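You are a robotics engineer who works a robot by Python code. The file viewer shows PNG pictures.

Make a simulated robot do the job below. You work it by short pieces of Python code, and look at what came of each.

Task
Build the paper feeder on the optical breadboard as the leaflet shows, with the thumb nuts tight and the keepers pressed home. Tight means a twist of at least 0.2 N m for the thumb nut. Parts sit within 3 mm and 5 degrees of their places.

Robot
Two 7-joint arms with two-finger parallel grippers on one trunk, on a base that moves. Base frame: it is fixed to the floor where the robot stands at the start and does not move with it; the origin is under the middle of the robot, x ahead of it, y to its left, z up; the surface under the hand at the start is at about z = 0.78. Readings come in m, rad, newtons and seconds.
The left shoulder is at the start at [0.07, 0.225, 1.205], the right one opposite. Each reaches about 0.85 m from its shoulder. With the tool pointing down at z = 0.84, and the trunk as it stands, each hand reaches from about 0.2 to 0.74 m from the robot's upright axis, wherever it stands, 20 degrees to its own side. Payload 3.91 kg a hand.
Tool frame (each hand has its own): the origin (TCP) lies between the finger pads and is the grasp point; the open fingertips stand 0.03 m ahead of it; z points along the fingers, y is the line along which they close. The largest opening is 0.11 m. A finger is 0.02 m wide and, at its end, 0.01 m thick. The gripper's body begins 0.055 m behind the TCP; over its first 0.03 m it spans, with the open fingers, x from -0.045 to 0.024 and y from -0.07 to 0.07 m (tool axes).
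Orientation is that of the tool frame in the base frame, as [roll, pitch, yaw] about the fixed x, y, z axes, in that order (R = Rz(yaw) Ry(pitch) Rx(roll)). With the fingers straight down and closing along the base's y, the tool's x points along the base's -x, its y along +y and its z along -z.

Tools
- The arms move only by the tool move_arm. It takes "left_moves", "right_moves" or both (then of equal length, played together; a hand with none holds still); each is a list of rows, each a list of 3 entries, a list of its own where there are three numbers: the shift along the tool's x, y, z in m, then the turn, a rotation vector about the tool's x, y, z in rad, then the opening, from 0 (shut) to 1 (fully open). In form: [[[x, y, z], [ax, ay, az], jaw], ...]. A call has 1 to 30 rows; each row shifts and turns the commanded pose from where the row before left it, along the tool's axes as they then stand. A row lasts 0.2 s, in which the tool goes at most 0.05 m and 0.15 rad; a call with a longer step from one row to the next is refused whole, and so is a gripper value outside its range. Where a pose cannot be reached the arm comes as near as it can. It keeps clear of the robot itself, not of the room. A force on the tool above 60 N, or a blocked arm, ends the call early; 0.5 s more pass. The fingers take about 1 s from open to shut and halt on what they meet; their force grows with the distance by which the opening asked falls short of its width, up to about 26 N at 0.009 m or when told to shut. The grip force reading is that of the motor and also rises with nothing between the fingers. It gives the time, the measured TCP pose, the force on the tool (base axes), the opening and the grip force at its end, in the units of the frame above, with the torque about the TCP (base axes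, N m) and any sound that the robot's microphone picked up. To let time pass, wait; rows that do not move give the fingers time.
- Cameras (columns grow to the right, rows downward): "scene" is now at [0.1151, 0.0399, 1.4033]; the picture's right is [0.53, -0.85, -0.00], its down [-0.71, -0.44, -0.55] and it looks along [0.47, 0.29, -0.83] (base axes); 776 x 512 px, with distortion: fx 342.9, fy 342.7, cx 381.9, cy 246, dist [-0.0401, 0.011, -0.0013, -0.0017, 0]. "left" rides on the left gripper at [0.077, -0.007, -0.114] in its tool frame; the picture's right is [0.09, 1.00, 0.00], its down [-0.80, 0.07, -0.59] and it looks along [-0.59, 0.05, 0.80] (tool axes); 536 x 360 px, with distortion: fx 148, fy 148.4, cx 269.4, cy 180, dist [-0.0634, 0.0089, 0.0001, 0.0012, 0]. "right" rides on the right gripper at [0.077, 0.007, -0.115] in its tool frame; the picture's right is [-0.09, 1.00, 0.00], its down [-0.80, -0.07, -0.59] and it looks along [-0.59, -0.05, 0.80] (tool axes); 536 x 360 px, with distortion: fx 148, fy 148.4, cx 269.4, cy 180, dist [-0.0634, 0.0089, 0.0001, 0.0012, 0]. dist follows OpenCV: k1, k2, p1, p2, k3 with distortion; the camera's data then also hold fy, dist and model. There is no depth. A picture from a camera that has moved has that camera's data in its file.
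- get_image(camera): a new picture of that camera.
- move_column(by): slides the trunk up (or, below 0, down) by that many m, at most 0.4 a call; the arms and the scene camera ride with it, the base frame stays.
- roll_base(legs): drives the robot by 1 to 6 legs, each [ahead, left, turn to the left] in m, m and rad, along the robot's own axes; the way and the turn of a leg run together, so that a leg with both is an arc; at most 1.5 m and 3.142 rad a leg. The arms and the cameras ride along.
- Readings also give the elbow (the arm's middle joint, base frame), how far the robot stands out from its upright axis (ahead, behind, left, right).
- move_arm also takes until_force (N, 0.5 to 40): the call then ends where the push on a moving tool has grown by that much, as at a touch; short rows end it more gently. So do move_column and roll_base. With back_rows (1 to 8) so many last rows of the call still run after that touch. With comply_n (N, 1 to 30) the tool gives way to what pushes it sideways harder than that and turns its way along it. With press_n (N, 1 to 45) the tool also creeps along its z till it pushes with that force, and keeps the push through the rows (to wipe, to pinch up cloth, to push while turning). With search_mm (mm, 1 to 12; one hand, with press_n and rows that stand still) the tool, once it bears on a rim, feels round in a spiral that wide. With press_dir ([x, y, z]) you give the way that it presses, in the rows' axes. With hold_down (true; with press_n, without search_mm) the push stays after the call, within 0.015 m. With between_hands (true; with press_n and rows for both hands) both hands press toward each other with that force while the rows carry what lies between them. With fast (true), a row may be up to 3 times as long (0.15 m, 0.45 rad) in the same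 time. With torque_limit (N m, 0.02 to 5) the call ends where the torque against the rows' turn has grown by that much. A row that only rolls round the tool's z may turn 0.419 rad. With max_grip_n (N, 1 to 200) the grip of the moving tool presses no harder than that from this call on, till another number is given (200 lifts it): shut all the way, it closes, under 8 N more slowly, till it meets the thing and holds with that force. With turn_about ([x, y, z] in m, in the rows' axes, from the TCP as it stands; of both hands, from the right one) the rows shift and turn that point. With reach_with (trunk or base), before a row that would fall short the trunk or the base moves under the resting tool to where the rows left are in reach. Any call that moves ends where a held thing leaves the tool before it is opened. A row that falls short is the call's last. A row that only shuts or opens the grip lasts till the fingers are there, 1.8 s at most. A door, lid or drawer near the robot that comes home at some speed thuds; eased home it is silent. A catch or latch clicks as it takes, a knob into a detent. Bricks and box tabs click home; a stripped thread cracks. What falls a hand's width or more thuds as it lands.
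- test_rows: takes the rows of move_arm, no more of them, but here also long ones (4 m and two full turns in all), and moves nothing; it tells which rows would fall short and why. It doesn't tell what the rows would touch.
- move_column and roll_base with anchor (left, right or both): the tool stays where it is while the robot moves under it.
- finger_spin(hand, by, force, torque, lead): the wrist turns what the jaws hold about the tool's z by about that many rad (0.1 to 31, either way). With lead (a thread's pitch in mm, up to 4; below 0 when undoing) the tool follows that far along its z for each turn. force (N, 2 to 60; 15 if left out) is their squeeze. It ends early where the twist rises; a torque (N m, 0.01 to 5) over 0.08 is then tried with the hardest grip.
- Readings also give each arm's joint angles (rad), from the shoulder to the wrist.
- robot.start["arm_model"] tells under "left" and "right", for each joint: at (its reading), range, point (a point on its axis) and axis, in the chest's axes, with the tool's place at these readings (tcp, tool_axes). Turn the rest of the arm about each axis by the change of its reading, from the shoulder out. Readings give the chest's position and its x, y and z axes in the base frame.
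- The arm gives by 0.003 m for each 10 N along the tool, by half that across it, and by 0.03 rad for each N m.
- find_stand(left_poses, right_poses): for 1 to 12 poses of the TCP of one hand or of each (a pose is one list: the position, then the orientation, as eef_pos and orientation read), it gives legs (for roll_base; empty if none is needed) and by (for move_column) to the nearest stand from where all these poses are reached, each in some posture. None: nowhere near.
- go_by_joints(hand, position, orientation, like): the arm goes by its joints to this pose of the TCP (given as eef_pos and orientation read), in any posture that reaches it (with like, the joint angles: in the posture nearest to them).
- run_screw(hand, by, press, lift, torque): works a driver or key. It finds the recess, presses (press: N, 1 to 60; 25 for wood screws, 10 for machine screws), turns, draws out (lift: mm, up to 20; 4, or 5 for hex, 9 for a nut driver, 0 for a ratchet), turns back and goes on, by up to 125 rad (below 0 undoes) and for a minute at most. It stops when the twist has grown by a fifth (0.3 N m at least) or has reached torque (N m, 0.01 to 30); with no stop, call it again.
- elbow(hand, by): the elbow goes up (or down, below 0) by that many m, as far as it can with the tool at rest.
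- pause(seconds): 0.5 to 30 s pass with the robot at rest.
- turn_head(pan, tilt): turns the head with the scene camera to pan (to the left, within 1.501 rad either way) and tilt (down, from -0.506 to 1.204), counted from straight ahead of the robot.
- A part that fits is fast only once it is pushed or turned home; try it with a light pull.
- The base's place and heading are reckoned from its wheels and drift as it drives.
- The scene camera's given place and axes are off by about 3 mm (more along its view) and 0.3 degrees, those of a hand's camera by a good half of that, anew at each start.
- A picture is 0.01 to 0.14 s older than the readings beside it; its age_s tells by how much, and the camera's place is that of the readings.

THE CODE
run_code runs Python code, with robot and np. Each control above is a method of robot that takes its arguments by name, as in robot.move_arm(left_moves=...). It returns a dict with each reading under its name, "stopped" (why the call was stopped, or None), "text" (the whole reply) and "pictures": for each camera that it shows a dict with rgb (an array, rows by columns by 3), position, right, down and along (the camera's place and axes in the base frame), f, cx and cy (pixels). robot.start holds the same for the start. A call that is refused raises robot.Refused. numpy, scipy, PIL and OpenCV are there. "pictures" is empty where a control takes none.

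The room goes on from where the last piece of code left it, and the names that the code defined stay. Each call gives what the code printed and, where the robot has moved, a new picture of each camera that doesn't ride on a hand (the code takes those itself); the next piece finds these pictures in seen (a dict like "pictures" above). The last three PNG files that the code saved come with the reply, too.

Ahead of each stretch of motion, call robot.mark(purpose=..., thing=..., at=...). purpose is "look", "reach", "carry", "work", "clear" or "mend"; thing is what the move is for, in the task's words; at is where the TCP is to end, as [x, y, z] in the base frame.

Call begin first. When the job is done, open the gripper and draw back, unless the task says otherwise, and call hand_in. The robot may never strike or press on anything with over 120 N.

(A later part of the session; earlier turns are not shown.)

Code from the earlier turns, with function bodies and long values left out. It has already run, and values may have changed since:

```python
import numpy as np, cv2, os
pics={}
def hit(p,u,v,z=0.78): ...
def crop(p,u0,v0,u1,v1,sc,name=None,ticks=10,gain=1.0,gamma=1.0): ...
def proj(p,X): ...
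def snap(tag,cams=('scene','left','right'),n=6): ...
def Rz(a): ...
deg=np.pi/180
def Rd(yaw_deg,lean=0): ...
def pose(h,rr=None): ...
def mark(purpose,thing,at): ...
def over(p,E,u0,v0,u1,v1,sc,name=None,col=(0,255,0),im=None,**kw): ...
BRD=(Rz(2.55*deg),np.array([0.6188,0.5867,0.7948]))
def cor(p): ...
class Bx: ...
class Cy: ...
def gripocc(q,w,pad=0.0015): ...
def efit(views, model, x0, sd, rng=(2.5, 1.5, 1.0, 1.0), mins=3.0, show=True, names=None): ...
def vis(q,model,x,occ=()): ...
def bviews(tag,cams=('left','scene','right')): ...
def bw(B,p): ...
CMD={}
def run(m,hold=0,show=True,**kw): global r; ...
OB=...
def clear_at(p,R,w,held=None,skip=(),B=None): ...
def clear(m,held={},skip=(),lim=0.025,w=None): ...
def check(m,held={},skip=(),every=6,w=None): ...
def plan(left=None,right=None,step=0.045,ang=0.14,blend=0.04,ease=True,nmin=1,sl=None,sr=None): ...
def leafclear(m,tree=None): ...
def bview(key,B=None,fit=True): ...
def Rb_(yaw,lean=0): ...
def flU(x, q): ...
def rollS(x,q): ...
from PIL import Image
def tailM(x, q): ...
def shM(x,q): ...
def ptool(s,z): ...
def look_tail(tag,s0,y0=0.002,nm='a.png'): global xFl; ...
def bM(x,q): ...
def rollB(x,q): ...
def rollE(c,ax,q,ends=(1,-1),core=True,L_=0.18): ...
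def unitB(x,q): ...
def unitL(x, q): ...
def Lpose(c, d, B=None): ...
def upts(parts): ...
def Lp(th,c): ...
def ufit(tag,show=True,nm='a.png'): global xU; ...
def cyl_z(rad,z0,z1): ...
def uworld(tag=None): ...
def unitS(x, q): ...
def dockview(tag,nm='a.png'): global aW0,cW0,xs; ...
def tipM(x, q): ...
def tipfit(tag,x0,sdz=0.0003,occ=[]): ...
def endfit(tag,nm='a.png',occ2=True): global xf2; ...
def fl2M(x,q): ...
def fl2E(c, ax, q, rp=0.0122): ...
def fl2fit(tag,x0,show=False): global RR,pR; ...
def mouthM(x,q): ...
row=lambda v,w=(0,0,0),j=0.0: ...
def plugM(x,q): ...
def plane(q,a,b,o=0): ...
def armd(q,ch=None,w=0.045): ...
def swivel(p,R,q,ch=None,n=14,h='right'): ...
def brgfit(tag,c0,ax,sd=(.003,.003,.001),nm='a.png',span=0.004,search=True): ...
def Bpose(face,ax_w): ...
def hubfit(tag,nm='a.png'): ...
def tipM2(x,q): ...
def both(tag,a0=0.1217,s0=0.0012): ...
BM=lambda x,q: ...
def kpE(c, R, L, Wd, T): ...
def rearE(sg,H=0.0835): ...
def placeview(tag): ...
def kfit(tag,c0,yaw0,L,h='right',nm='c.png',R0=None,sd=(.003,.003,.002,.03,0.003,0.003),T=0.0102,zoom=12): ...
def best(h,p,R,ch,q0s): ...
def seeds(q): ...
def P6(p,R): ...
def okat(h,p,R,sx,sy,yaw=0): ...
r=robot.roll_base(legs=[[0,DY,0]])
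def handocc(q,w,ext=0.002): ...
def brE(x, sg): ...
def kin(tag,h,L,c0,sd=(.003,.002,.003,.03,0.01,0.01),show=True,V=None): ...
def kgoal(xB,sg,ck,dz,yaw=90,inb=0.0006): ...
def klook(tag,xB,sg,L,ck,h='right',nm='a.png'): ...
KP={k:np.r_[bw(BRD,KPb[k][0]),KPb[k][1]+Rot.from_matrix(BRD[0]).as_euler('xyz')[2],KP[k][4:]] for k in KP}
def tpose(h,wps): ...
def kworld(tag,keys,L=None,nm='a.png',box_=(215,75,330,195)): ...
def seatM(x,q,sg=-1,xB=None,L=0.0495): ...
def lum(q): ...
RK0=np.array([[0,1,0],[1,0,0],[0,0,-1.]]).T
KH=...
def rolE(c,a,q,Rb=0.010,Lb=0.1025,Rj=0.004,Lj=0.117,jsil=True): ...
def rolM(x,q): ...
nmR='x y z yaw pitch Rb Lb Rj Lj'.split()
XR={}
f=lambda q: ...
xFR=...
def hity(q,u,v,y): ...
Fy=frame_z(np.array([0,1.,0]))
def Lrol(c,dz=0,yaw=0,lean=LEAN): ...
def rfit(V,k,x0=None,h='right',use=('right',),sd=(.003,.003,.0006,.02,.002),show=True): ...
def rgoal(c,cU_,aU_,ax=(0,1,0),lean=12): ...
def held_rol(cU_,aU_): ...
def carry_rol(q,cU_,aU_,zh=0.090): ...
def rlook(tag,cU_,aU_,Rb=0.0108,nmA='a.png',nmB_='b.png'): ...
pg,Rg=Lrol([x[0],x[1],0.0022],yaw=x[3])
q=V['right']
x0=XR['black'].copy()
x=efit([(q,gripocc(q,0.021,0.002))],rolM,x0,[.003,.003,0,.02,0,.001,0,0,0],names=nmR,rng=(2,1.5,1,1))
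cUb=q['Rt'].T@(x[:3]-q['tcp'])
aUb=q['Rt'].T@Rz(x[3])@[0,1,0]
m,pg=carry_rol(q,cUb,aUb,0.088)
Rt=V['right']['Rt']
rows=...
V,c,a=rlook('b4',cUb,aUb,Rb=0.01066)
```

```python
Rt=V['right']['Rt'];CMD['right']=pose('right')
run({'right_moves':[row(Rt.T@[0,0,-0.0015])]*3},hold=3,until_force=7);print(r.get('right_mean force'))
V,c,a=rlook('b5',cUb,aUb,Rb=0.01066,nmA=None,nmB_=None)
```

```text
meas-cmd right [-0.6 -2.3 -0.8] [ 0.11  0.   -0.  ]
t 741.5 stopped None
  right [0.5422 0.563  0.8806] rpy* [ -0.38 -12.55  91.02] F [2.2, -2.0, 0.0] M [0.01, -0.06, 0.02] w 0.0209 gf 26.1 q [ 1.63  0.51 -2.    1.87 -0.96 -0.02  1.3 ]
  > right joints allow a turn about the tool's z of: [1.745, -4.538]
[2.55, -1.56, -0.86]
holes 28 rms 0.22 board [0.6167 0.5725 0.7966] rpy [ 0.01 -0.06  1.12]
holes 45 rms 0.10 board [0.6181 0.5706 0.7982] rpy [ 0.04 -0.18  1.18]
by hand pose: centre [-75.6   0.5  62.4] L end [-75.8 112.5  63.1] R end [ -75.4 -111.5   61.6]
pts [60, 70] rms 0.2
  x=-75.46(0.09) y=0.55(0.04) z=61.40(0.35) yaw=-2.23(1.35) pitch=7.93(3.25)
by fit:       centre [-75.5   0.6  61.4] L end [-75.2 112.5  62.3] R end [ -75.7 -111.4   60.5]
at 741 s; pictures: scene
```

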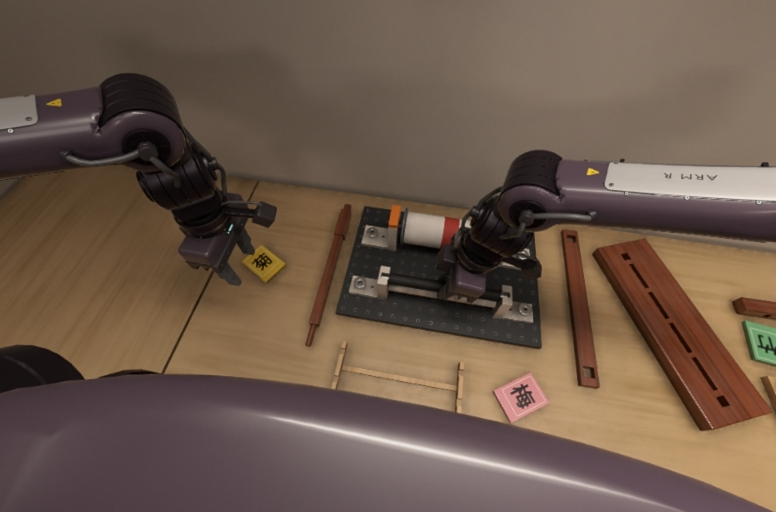

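```python
run({'right_moves':[row(Rt.T@[0.0004,-0.0002,-0.0015])]+[row(Rt.T@[0,0,-0.0015])]*4},hold=3,until_force=7);print(r.get('right_mean force'))
V,c,a=rlook('b6',cUb,aUb,Rb=0.01066)
```

```text
meas-cmd right [-0.2 -1.4  2.6] [0. 0. 0.]
t 743.2 stopped None
  right [0.543  0.5637 0.8765] rpy* [ -0.38 -12.43  91.02] F [0.4, -1.9, 4.4] M [-0.13, -0.01, 0.07] w 0.0209 gf 25.4 q [ 1.62  0.51 -2.    1.85 -0.96 -0.02  1.29]
  > right joints allow a turn about the tool's z of: [1.92, -4.538]
[-0.06, -1.56, 4.24]
holes 25 rms 0.25 board [0.6179 0.5722 0.7968] rpy [ 0.11 -0.24  1.07]
holes 47 rms 0.10 board [0.6181 0.5706 0.7983] rpy [ 0.05 -0.14  1.17]
by hand pose: centre [-75.4  -0.2  57.4] L end [-75.6 111.8  57.7] R end [ -75.2 -112.2   57.2]
pts [61, 76] rms 0.2
  x=-75.30(0.08) y=-0.15(0.04) z=56.09(0.33) yaw=-2.34(1.24) pitch=0.83(3.24)
by fit:       centre [-75.3  -0.2  56.1] L end [-75.  111.8  56.2] R end [ -75.6 -112.2   56. ]
at 743 s; pictures: scene, a.png, b.png
```

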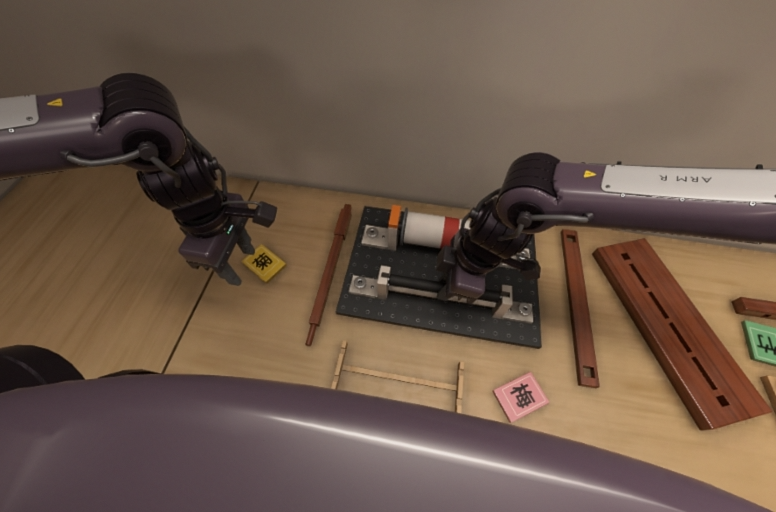

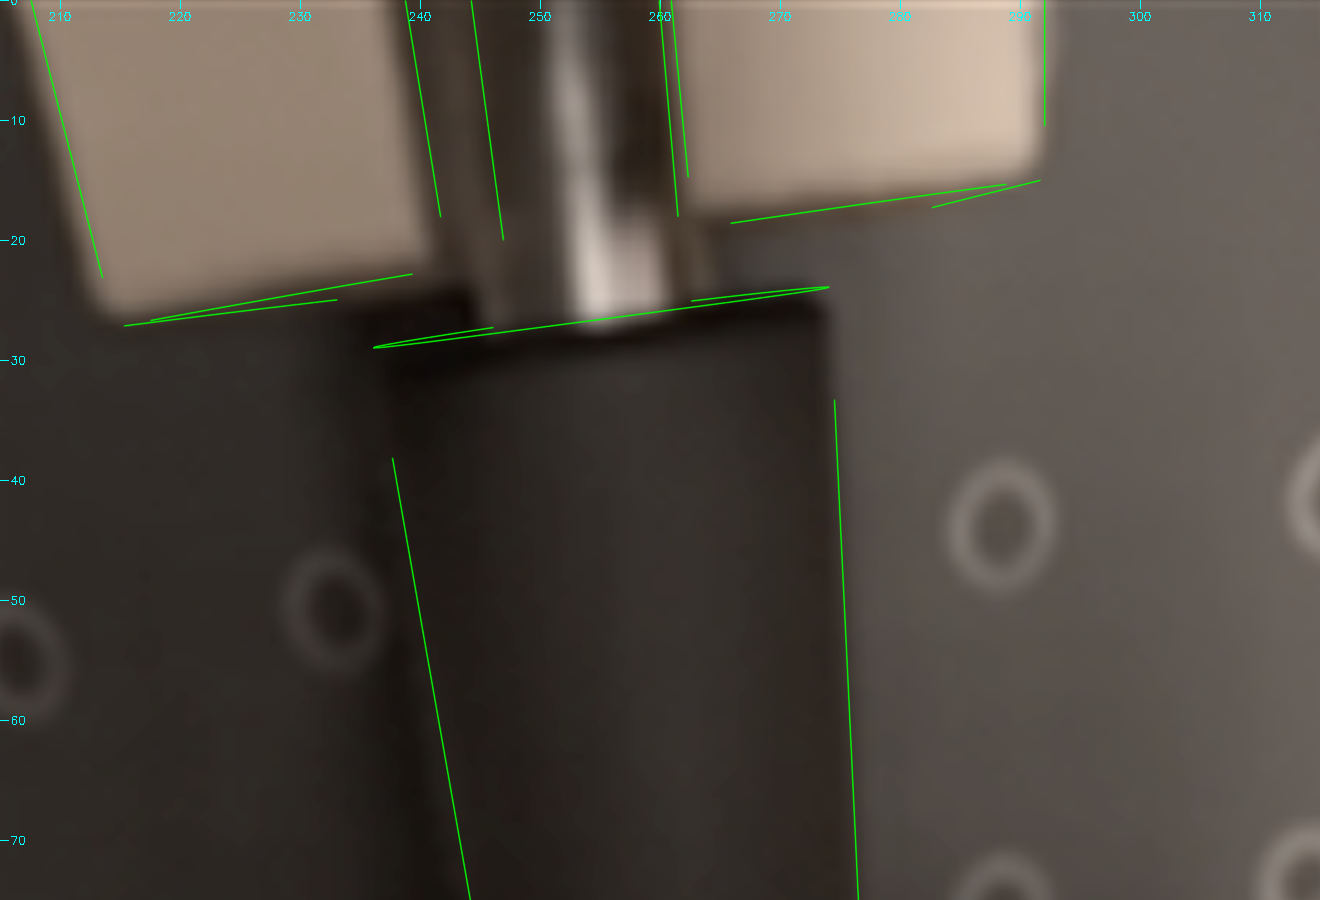

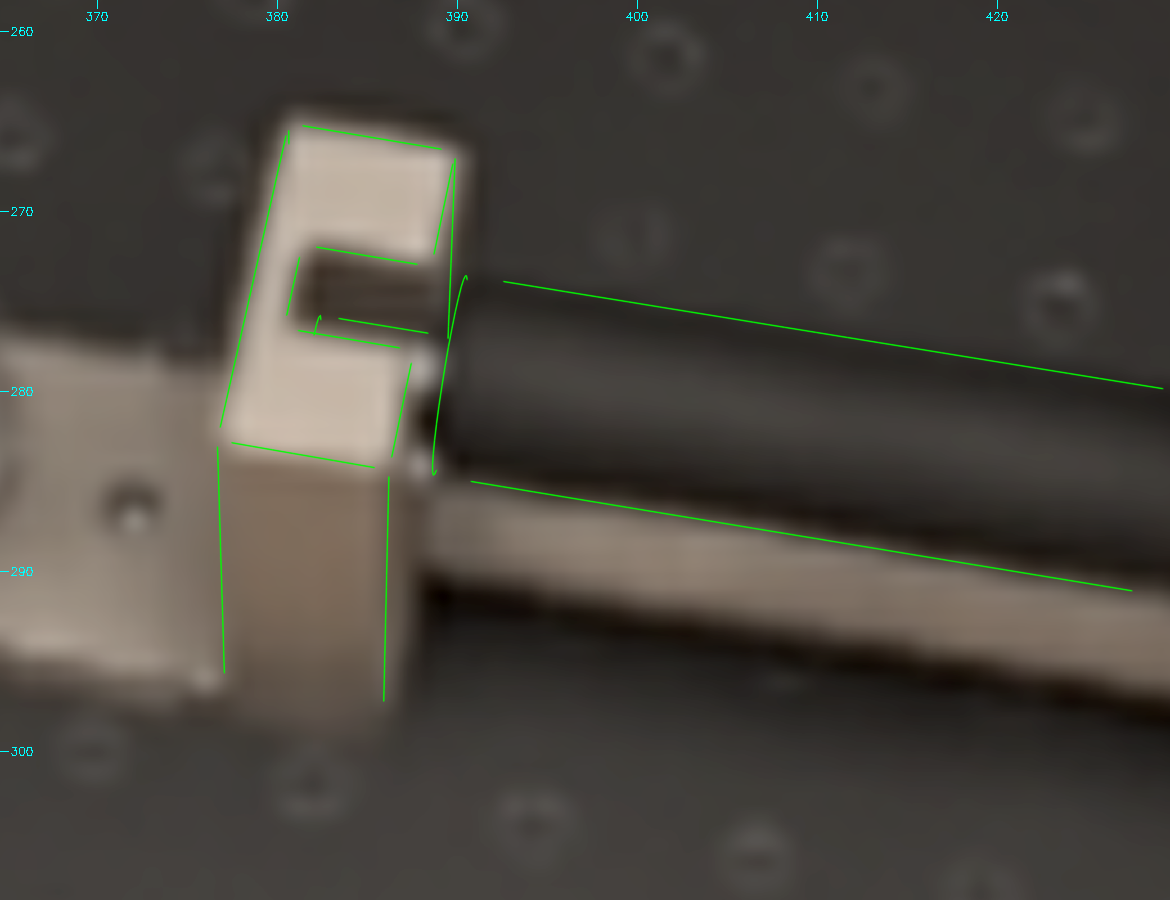

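```python
OB['black']=[Cy(0.011,-0.1024,0.1024,Fy,np.array([-0.0753,0,0.0566])),Cy(0.005,-0.117,0.117,Fy,np.array([-0.0753,0,0.0566]))]
pC,RC_=CMD['right'];kk=KP['b1'];tK=kk[:3]+[0.001,-0.002,0.022+0.027]
m=plan(right=[(pC+[0,0,0.058],RC_,0.36),(bw(BRD,[-0.09,-0.16,0.138]),Rd(72,8),0.42),(tK+[0.015,0.07,0.035],Rd(10),0.45),(tK,Rd(kk[3]/deg),0.45)],blend=0.03)
check(m,every=5,w={'right':0.036});leafclear(m);print(np.round([a[0] for a in m['right_moves'][:3]],3))
```

```text
18 rows: every row is in reach
 clearance right {'fing-black': (6, 0), 'fing-white': (16, 0), 'fing-plank': (21, 17)}
   4 [0.528 0.419 0.94 ] [ 1.81  0.97 -2.02  2.1  -1.14  0.02  1.39] e 0.000 elbow [0.37 0.15 1.28]
   9 [0.491 0.21  0.919] [ 1.89  1.53 -2.11  1.99 -1.29 -0.04  1.26] e 0.000 elbow [0.22 0.08 1.24]
   14 [0.453 0.002 0.896] [ 1.88  1.66 -2.13  1.42 -1.31  0.02  1.13] e 0.000 elbow [0.19 0.08 1.23]
   17 [ 0.436 -0.082  0.86 ] [ 1.75  1.5  -2.27  1.04 -1.11  0.27  1.12] e 0.000 elbow [0.23 0.09 1.24]
right {'body': (np.float64(0.058), 17), 'cam': (np.float64(0.093), 17), 'fing': (np.float64(0.082), 17), 'arm': (np.float64(0.059), 17)}
[[-0.005 -0.    -0.023]
 [ 0.01   0.001 -0.037]
 [ 0.041  0.002 -0.011]]
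at 743 s; pictures: scene
```

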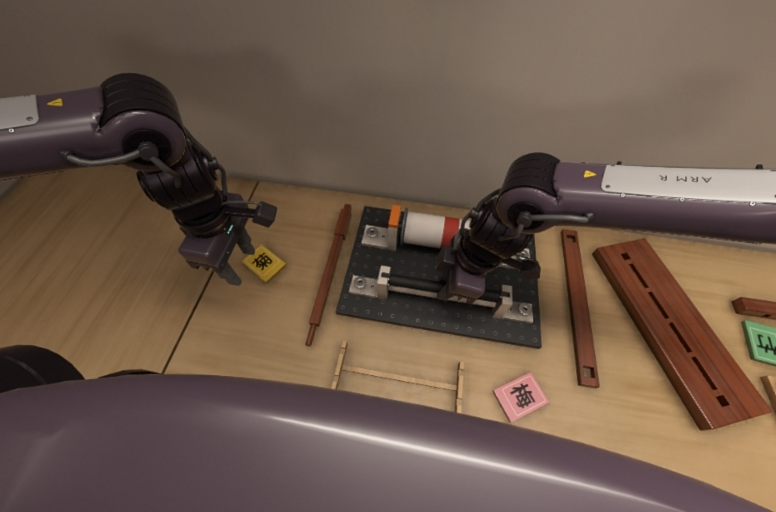

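```python
mark('clear','black roller',pC+[0,0,0.05]);run({'right_moves':[row([0,0,0],j=0.33)]},show=False)
mark('reach','blue keeper',tK);run(m,hold=1)
snap('c1',('right','scene'));q,o=kworld('c1',['b1'])
pg_=o['b1'][:3]+[0,0,0.022];print({k:round(v*1000) for k,v in clear_at(pg_,Rd(2.3),0.046).items() if v<0.03})
qs=bview('c1_scene');u,v=proj(qs,np.array([-0.02,0,0.05]))[0];crop(qs,u-110,v-65,u+110,v+85,7,gamma=0.75,name='b.png',ticks=0);
Image.fromarray(pics['c1_right']['rgb']).resize((1072,720),Image.LANCZOS).save('c.png')
```

```text
meas-cmd right [-0.8  0.1 -1. ] [-0.04  0.17  0.42]
t 749.2 stopped None
  right [ 0.4373 -0.0803  0.8562] rpy* [-0.03  0.17  2.73] F [0.1, -0.3, 0.6] M [0.01, -0.03, 0.03] w 0.0495 gf 0.0 q [ 1.54  1.52 -2.04  1.04 -1.13  0.24  1.11]
  > right joints allow a turn about the tool's z of: [1.92, -4.189]
pts [88] rms 0.19
  x=437.51(0.23) y=-79.27(0.09) z=807.46(0.49) yaw=5.77(6.03)
b1 in tool [ 0.3  0.2 48.4] world [ 0.4375 -0.0793  0.8075] prior [ 0.4371 -0.0784  0.8082] yaw 2.632821589092524
{('fing', 'table'): 18, ('fing', 'plank'): -6}
holes 58 rms 0.09 board [0.6182 0.5706 0.7979] rpy [ 0.03 -0.09  1.17]
at 749 s; pictures: scene, a.png, b.png, c.png
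```

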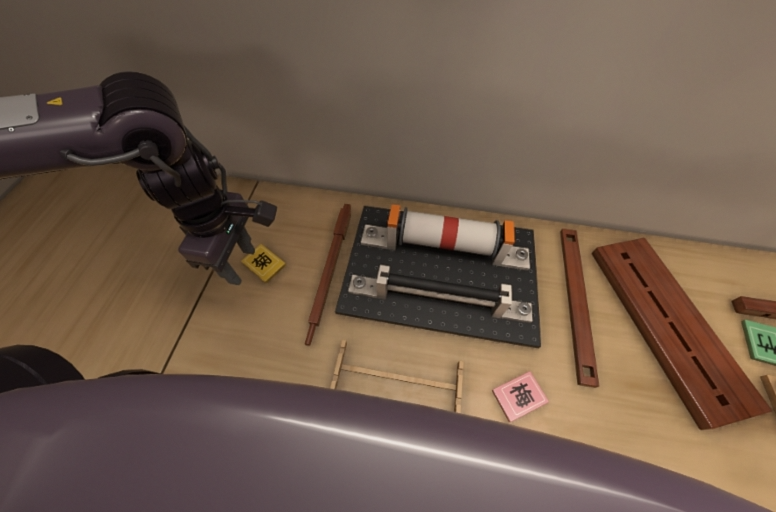

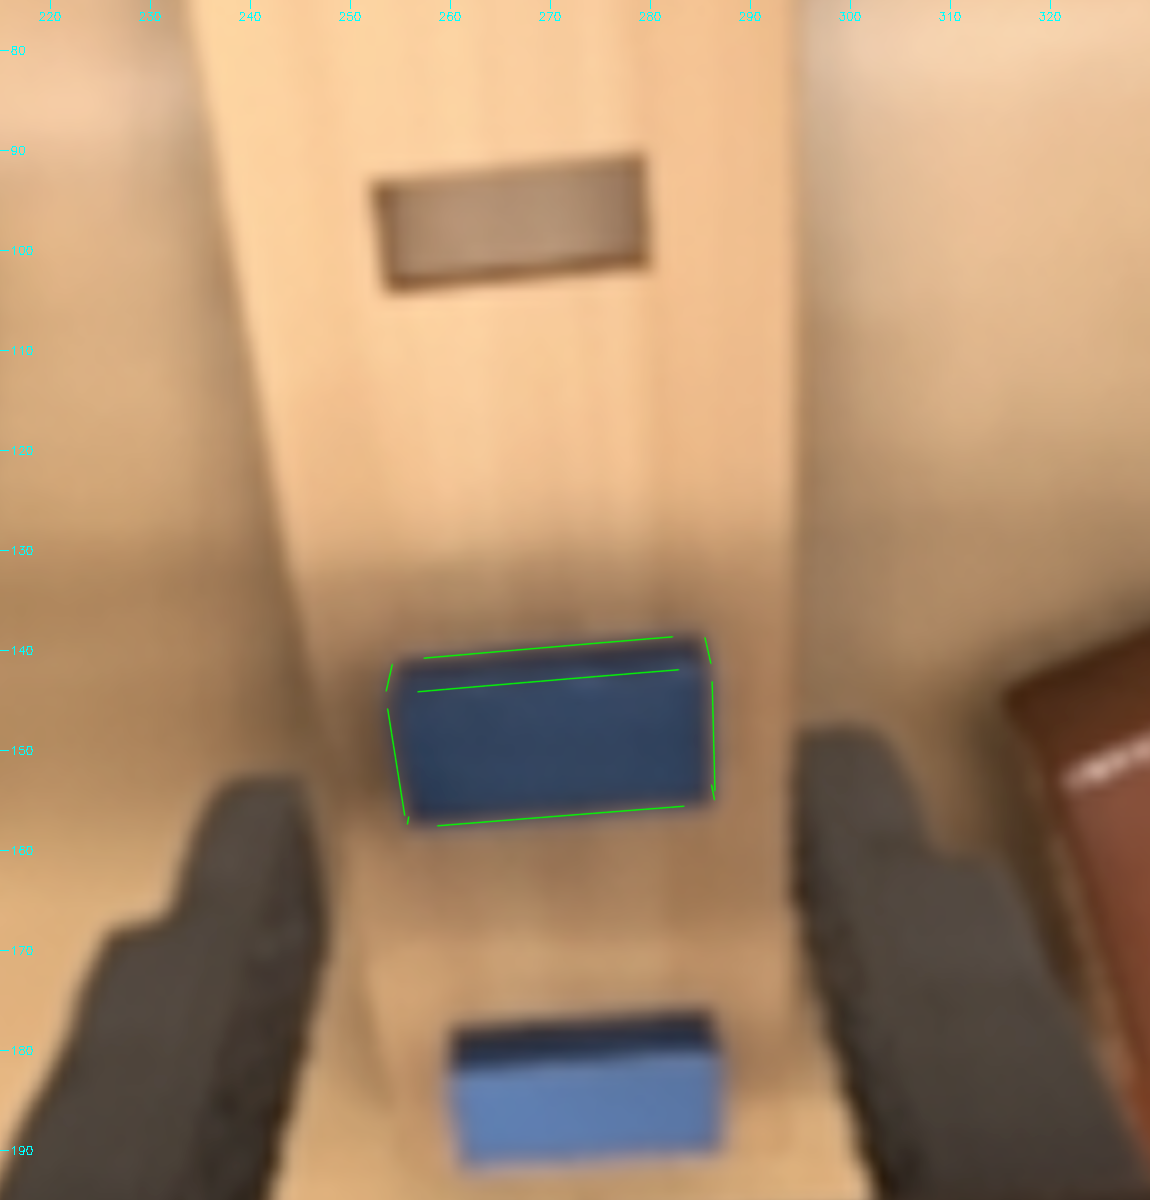

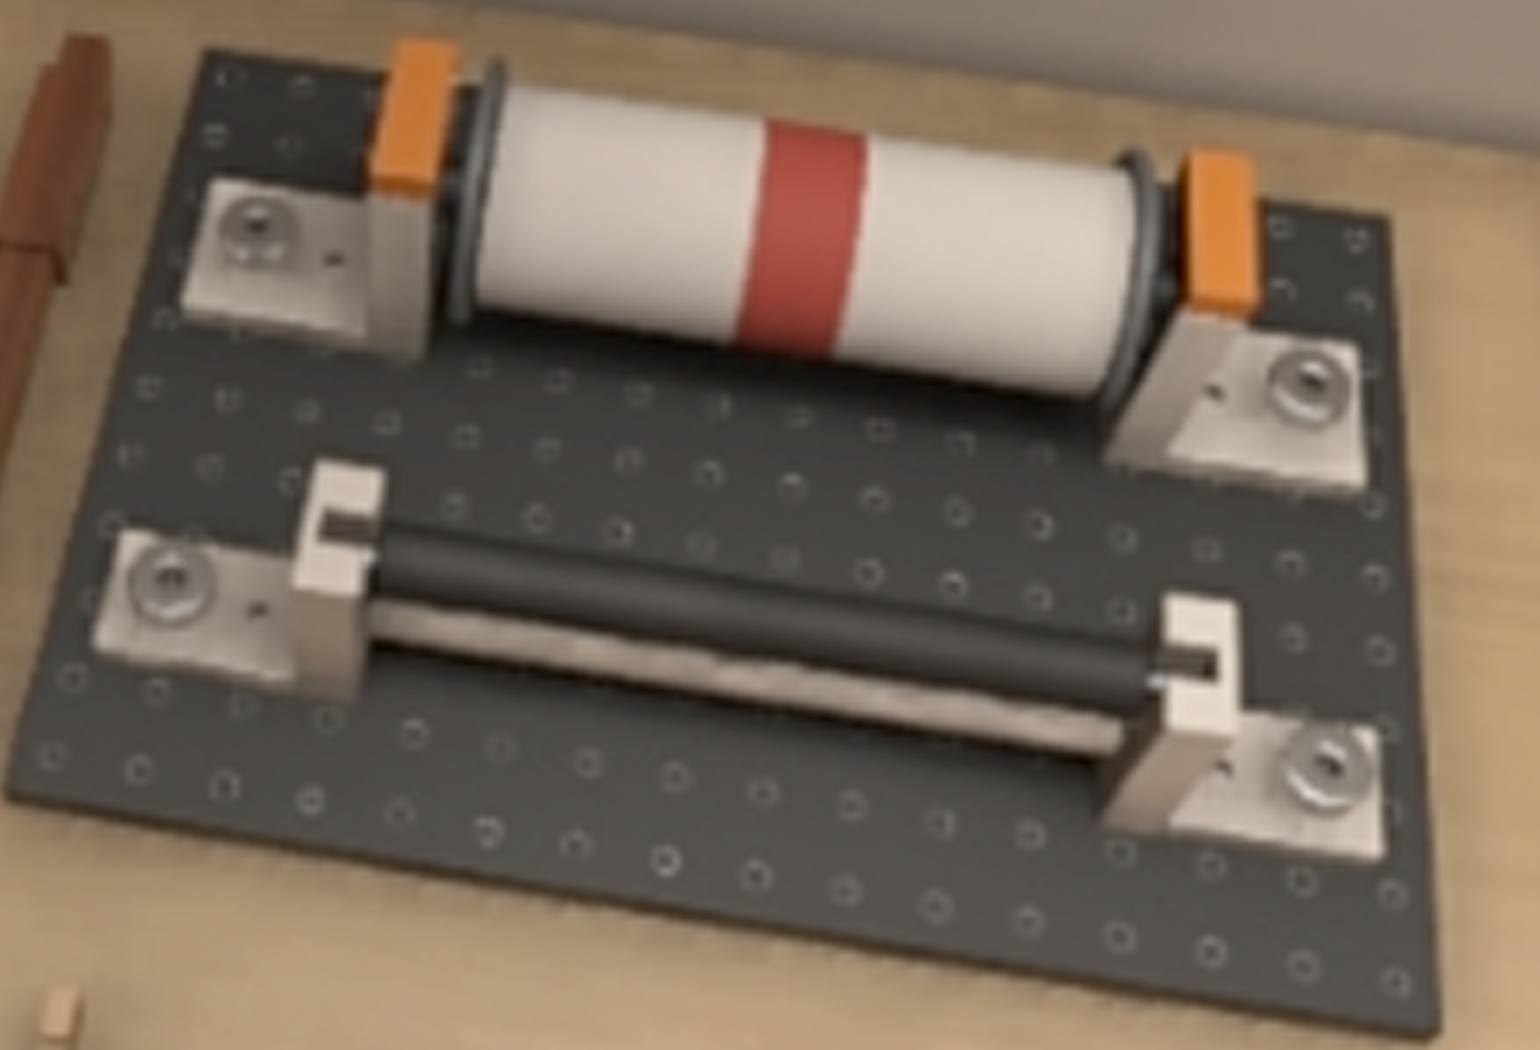

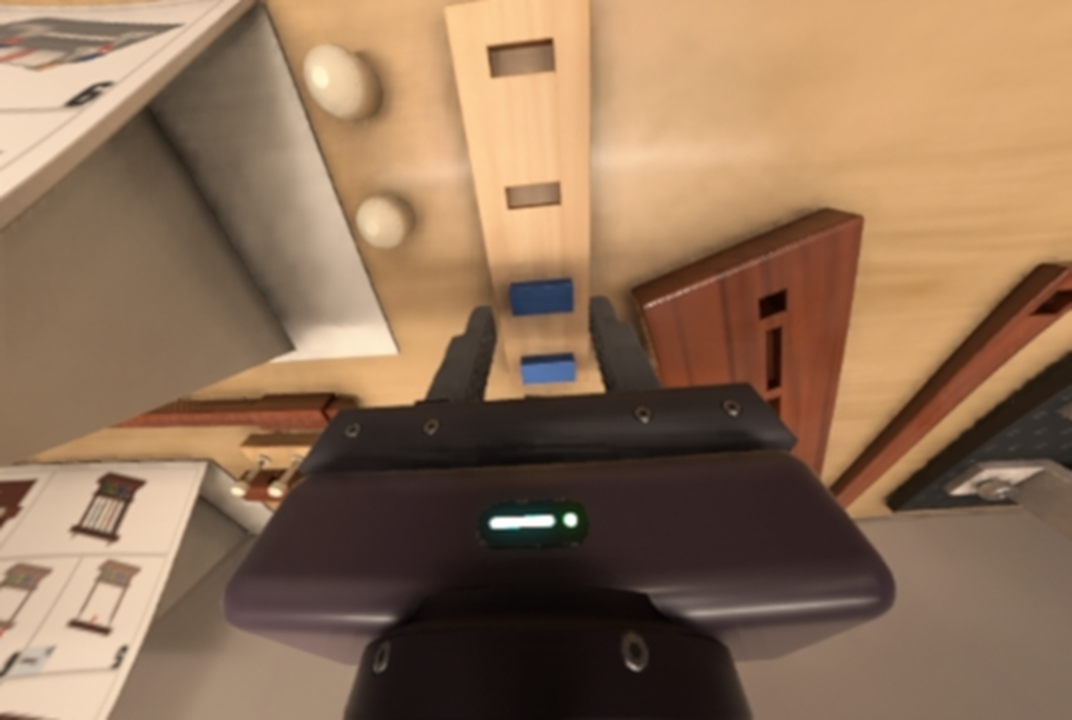

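```python
pb_=hit(q,315.5,144.5,0.7797);print('plank corner',pb_,'from keeper',pb_-o['b1'][:3])
for z in(0.795,0.80,0.805): print(z,hit(q,321,153.5,z))
print(hit(q,330,190,0.80))
```

```text
plank corner [ 0.4448 -0.0181  0.7797] from keeper [ 0.0073  0.0611 -0.0278]
0.795 [ 0.4508 -0.014   0.795 ]
0.8 [ 0.4482 -0.0158  0.8   ]
0.805 [ 0.4457 -0.0176  0.805 ]
[0.5095 0.0077 0.8   ]
at 749 s; pictures: none, as the robot has not moved
```

```python
PITCH=0.0548
def rackM(x,q,present=('b1','b2'),slots=('o1','o2')):
    R=Rz(x[3]);E=[];O=[];idx={'o1':-2,'o2':-1,'b1':0,'b2':1}
    for k in present:
        e,o_=kpE(x[:3]+R@[idx[k]*PITCH,0,0],R@Rz(np.pi/2),0.0376,0.0174,0.0102);E+=e;O+=o_
    for k in slots:
        hl=0.0138 if k[0]=='o' else 0.0058;c=np.array([idx[k]*PITCH,0,-0.0102]);P=np.array([[-.0051,-hl,0],[.0051,-hl,0],[.0051,hl,0],[-.0051,hl,0],[-.0051,-hl,0]])
        E+=[(np.linspace(P[i]*0.85+P[i+1]*0.15,P[i]*0.15+P[i+1]*0.85,8)+c)@R.T+x[:3] for i in range(4)]
    return E,O
print([np.round(np.linalg.norm(KP[a_][:2]-KP[b_][:2]),4) for a_,b_ in(('o1','o2'),('o2','b1'),('b1','b2'))])
oc=gripocc(q,0.0495,0.002);x=efit([(q,oc)],rackM,[*o['b1'][:3],0.043],[.004,.004,.005,.02],names='x y z yaw'.split(),rng=(2,1.5,1,1))
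ct=q['Rt'].T@(x[:3]-q['tcp']);print(ct,x[3]/deg);over(q,vis(q,rackM,x,oc),215,10,330,200,6,name='a.png');
```

```text
[np.float64(0.0545), np.float64(0.0549), np.float64(0.0549)]
pts [214] rms 0.24
  x=438.04(0.04) y=-79.17(0.06) z=806.53(0.10) yaw=43.26(0.82)
[-0.0003  0.0003  0.0494] 2.478696160617743
at 749 s; pictures: a.png
```

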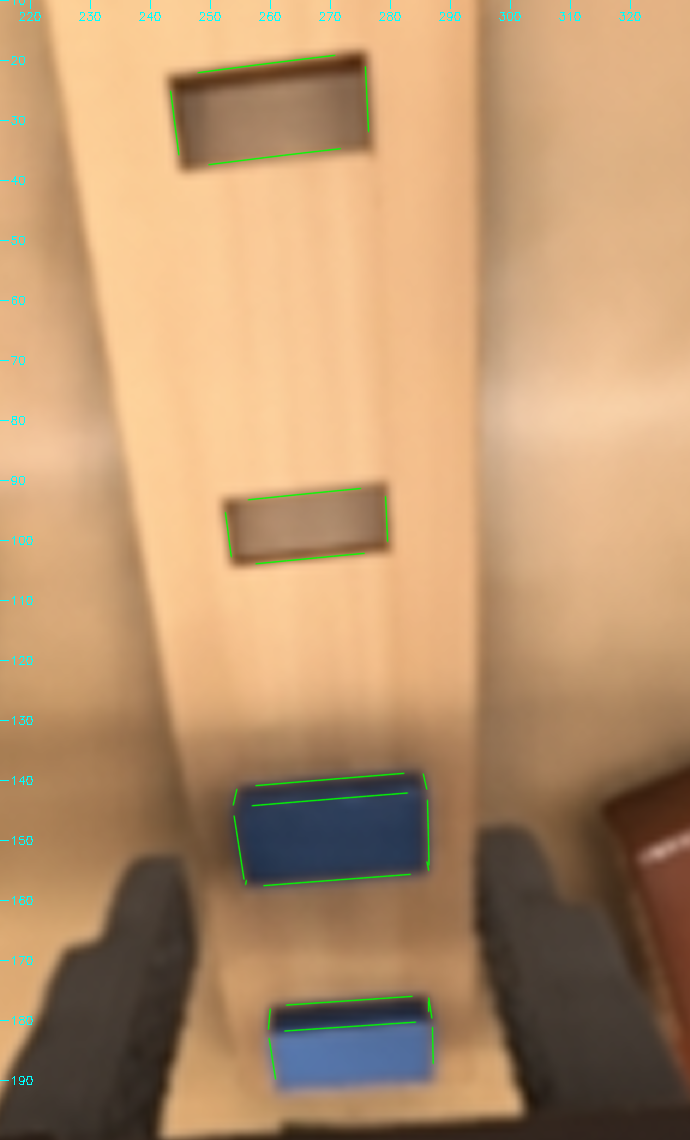

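```python
d=ct-[0,0.0002,0.0222];mark('reach','blue keeper',x[:3]+[0,0,0.022])
rows=[row([d[0],d[1],0.007],[0,0,0.002],0.43),row([0,0,0.008],j=0.41),row([0,0,0.006],j=0.41),row([0,0,0.004],j=0.41),row([0,0,d[2]-0.025],j=0.41)]
run({'right_moves':rows},hold=1,until_force=4)
snap('c2',('right',));q=cor(pics['c2_right']);oc=gripocc(q,r['right_grip_width'],0.002);x=efit([(q,oc)],rackM,x,[.004,.004,.005,.02],names='x y z yaw'.split(),rng=(2.5,1.5,1,1))
ct=q['Rt'].T@(x[:3]-q['tcp']);print(ct);over(q,vis(q,rackM,x,oc),215,10,330,200,6,name='a.png');
```

```text
meas-cmd right [-1.  -0.6 -1.7] [ 0.15  0.01 -0.21]
t 751.0 stopped None
  right [ 0.4374 -0.081   0.8283] rpy* [0.15 0.   1.98] F [-0.2, 0.2, -0.6] M [0.05, -0.03, -0.01] w 0.0456 gf 0.0 q [ 1.44  1.46 -2.07  1.   -1.02  0.31  1.17]
  > right joints allow a turn about the tool's z of: [1.745, -4.189]
pts [149] rms 0.28
  x=437.62(0.04) y=-79.33(0.09) z=805.23(0.11) yaw=43.20(1.09)
[0.0005 0.0011 0.0211]
at 751 s; pictures: scene, a.png
```

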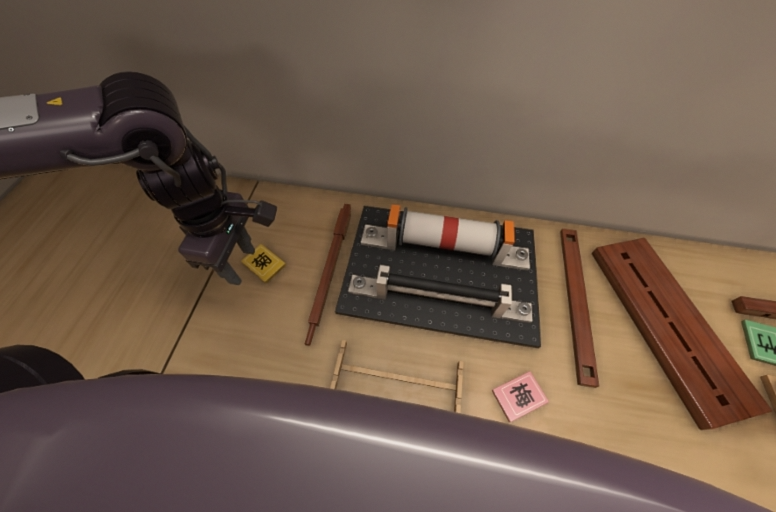

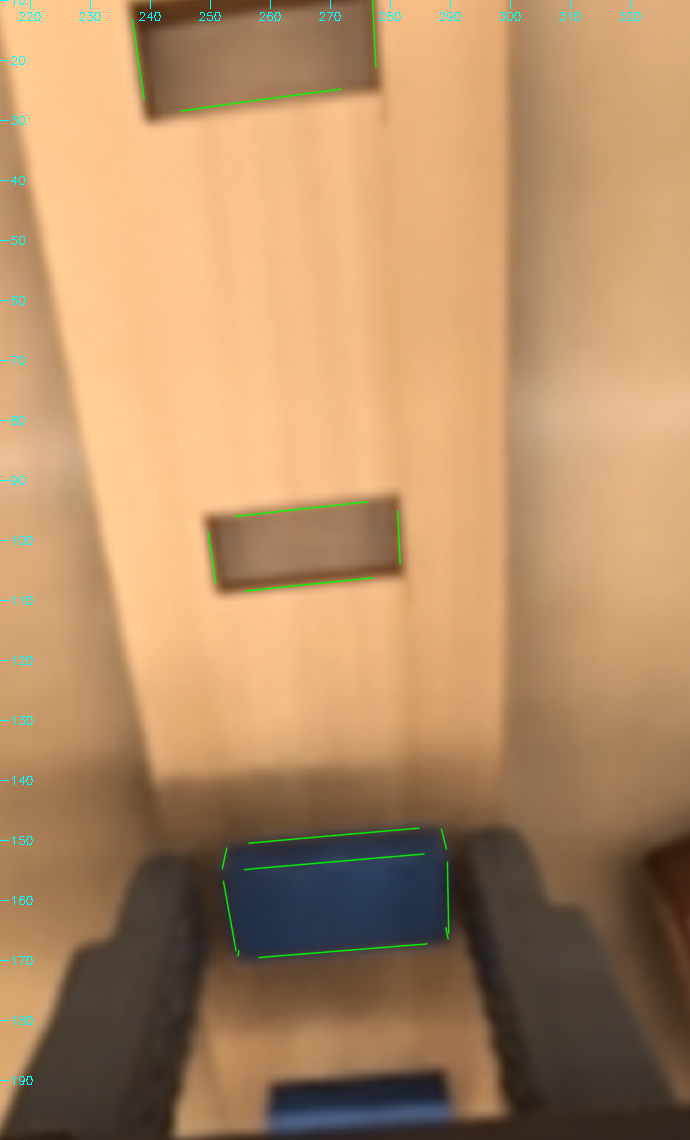

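```python
run({'right_moves':[row([0,0.0007,-0.0007],[0,0,-0.004],j=0.41),row([0,0,0],j=0.0),row([0,0,0],j=0.0)]})
snap('c3',('right',));c,Rk=kfit('c3',[0,0.0002,0.0218],0.04,0.0376,nm='c.png',sd=(.003,.003,.0003,.03,0.003,0.003),R0=RK0);print(c)
assert 0.034<r['right_grip_width']<0.040
ck=np.array([c[0],0.0001,0.0218]);pC,RC_=CMD['right']
pg,Rg=kgoal(xFR,-1,ck,0.030,yaw=90);tR=bw(BRD,pg)
m=plan(right=[(pC+[0,0,0.045],RC_,0),(pC+[0.015,0.07,0.075],Rd(12),0),(tR+[-0.008,-0.06,0.012],Rb_(82),0),(tR,BRD[0]@Rg,0)],blend=0.025,sr=(pC+[0,0,0.01],RC_))
m['right_moves']=[row(RC_.T@[0,0,0.01])]+m['right_moves'];check(m,held={'right':KH},every=30,skip=('plank','table'))
```

```text
meas-cmd right [ 0.1 -2.4 -1.3] [0.32 0.01 0.02]
t 752.3 stopped None
  right [ 0.4385 -0.0821  0.8294] rpy* [0.32 0.   2.44] F [0.1, -0.3, 0.6] M [-0.04, 0.0, -0.03] w 0.0366 gf 25.6 q [ 1.44  1.46 -2.07  1.   -1.02  0.31  1.16]
  > right joints allow a turn about the tool's z of: [1.745, -4.189]
pts [54] rms 0.24
  x=1.36(0.16) y=0.20(3.00) z=21.46(0.28) yaw=3.36(7.09) roll=-0.85(2.98) tilt=-0.01(2.99)
[0.0014 0.0002 0.0215]
16 rows: every row is in reach
 clearance right {'held-FR': (17, 15), 'held-black': (24, 15)}
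   15 [0.541 0.455 0.934] [ 1.66  0.72 -1.83  1.96 -1.35 -0.02  1.19] e 0.000 elbow [0.43 0.2  1.26]
at 752 s; pictures: scene, c.png
```

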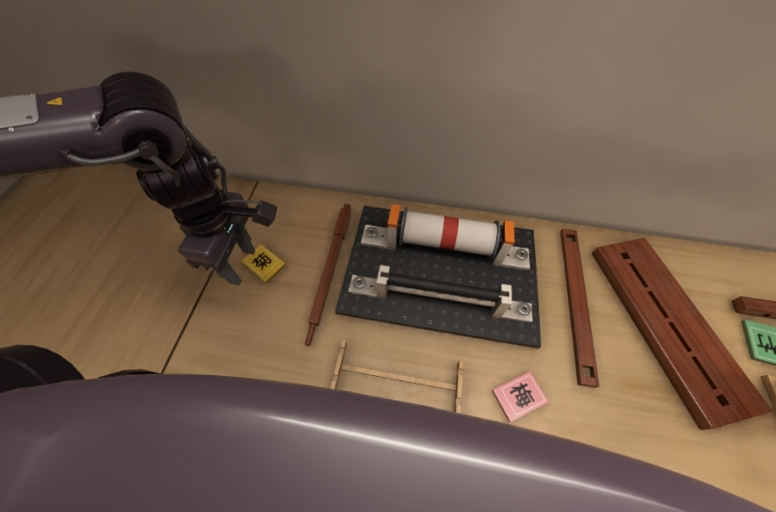

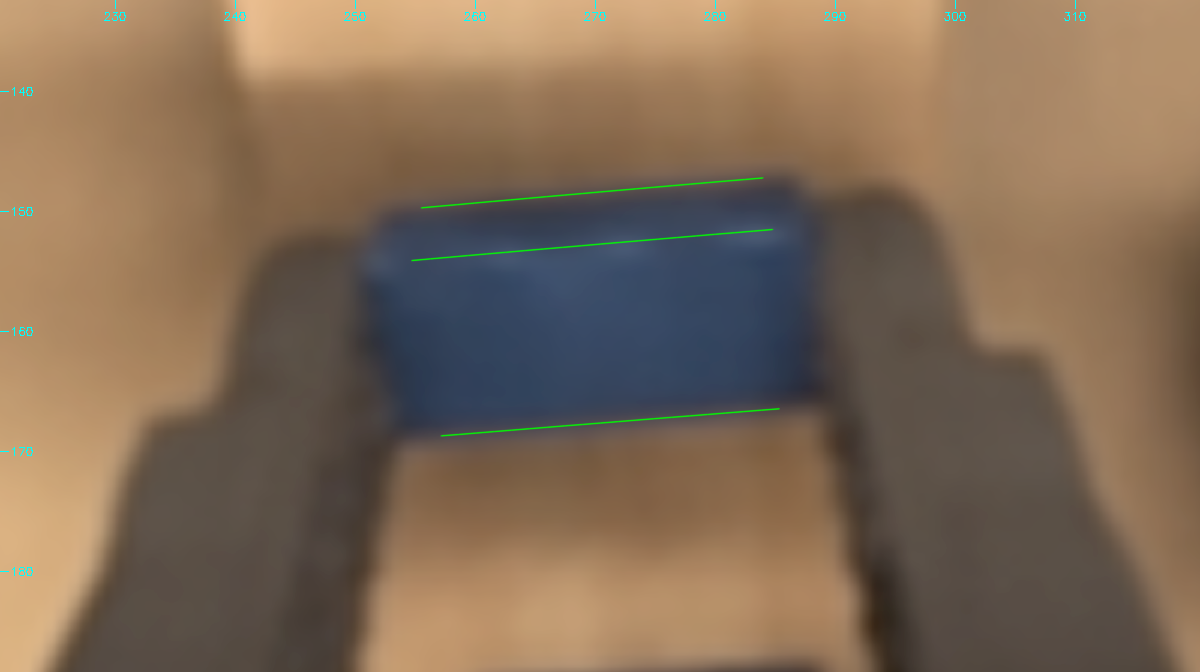

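```python
mark('carry','blue keeper',tR)
run({'right_moves':[row(RC_.T@[0,0,dz]) for dz in(0.008,0.018,0.014)]},hold=1)
snap('c4',('right',));q=cor(pics['c4_right']);oc=gripocc(q,0.0366,0.002)+[Bx(-.011,.012,-.02,.02,0.018,0.034).mv(q['Rt'],q['tcp'])]
M=lambda x,q:rackM(x,q,('b2',),('o1','o2'));x=efit([(q,oc)],M,x,[.004,.004,.005,.02],names='x y z yaw'.split(),rng=(2.5,1.5,1,1))
over(q,vis(q,lambda x,q:rackM(x,q,('b2',),('o1','o2','b1')),x,oc),235,90,305,195,10,name='a.png');
```

```text
meas-cmd right [-1.  -0.4 -3.2] [0.32 0.01 0.02]
t 753.3 stopped None
  right [ 0.4374 -0.0801  0.8675] rpy* [0.32 0.   2.44] F [-0.1, 1.2, 0.3] M [-0.02, -0.04, 0.0] w 0.0366 gf 25.9 q [ 1.54  1.53 -1.99  1.05 -1.18  0.22  1.08]
  > right joints allow a turn about the tool's z of: [1.92, -4.014]
pts [163] rms 0.26
  x=437.37(0.05) y=-79.30(0.07) z=806.64(0.12) yaw=40.13(0.91)
at 753 s; pictures: scene, a.png
```

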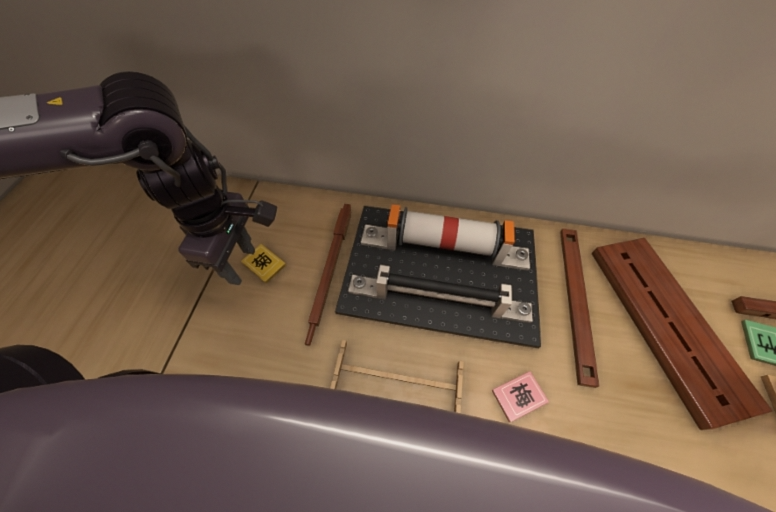

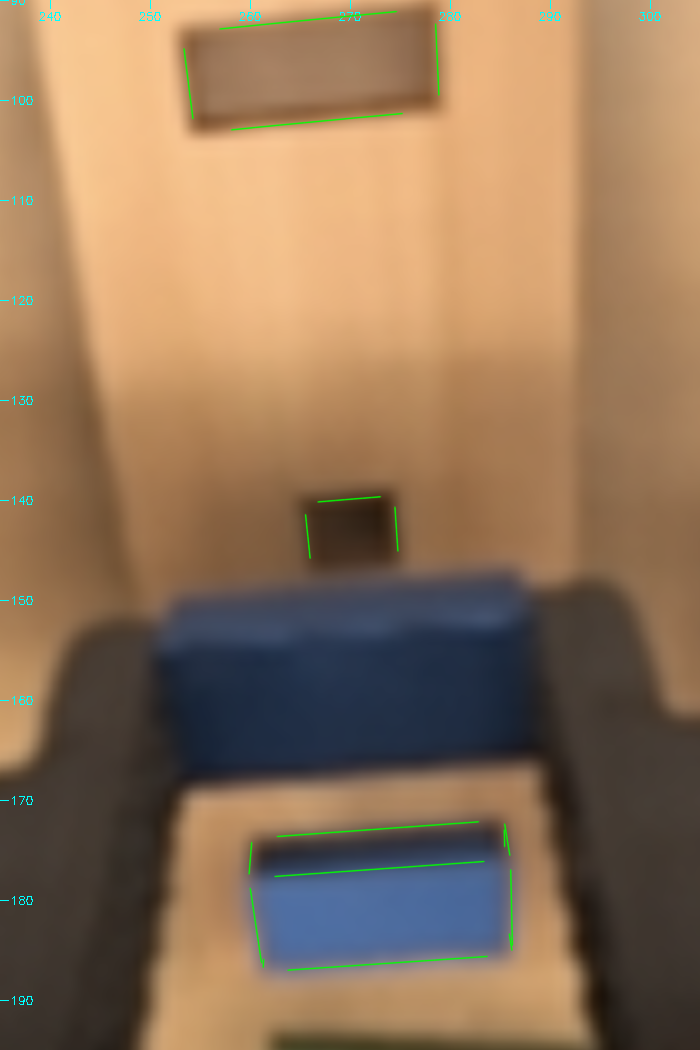

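```python
xRack=x.copy();pC,RC_=CMD['right']
pg,Rg=kgoal(xFR,-1,ck,0.024,yaw=90);tR=bw(BRD,pg)
m=plan(right=[(pC+[0.012,0.07,0.035],Rd(12),0),(tR+[-0.008,-0.06,0.016],Rb_(82),0),(tR,BRD[0]@Rg,0)],blend=0.04)
check(m,held={'right':KH},every=30,skip=('table',))
run(m,hold=1)
V=klook('c5',xFR,-1,0.0376,ck)
```

```text
14 rows: every row is in reach
 clearance right {'held-FR': (11, 13), 'held-black': (19, 13), 'fing-FR': (25, 13)}
   13 [0.539 0.456 0.926] [ 1.63  0.72 -1.82  1.95 -1.35 -0.04  1.18] e 0.000 elbow [0.43 0.2  1.25]
  meas-cmd right [ 0.3 -3.  -0.9] [0.28 0.22 0.04]
t 757.3 stopped None
  right [0.5454 0.4553 0.924 ] rpy* [ 0.21 -0.29 92.05] F [0.1, -0.2, -0.1] M [-0.04, 0.0, -0.03] w 0.0366 gf 26.5 q [ 1.76  0.69 -2.    1.96 -1.23  0.03  1.21]
  > right joints allow a turn about the tool's z of: [1.745, -4.363]
holes 29 rms 0.29 board [0.6177 0.5731 0.7981] rpy [0.25 0.11 1.2 ]
holes 54 rms 0.10 board [0.6181 0.5706 0.798 ] rpy [ 0.13 -0.06  1.2 ]
keeper top (board) [ -75.  -115.   104.2] err [ 0.3 -1.3 23.3] yaw err 0.03 z axis [-0.0038  0.0004 -1.    ]
at 757 s; pictures: scene, a.png, b.png
```

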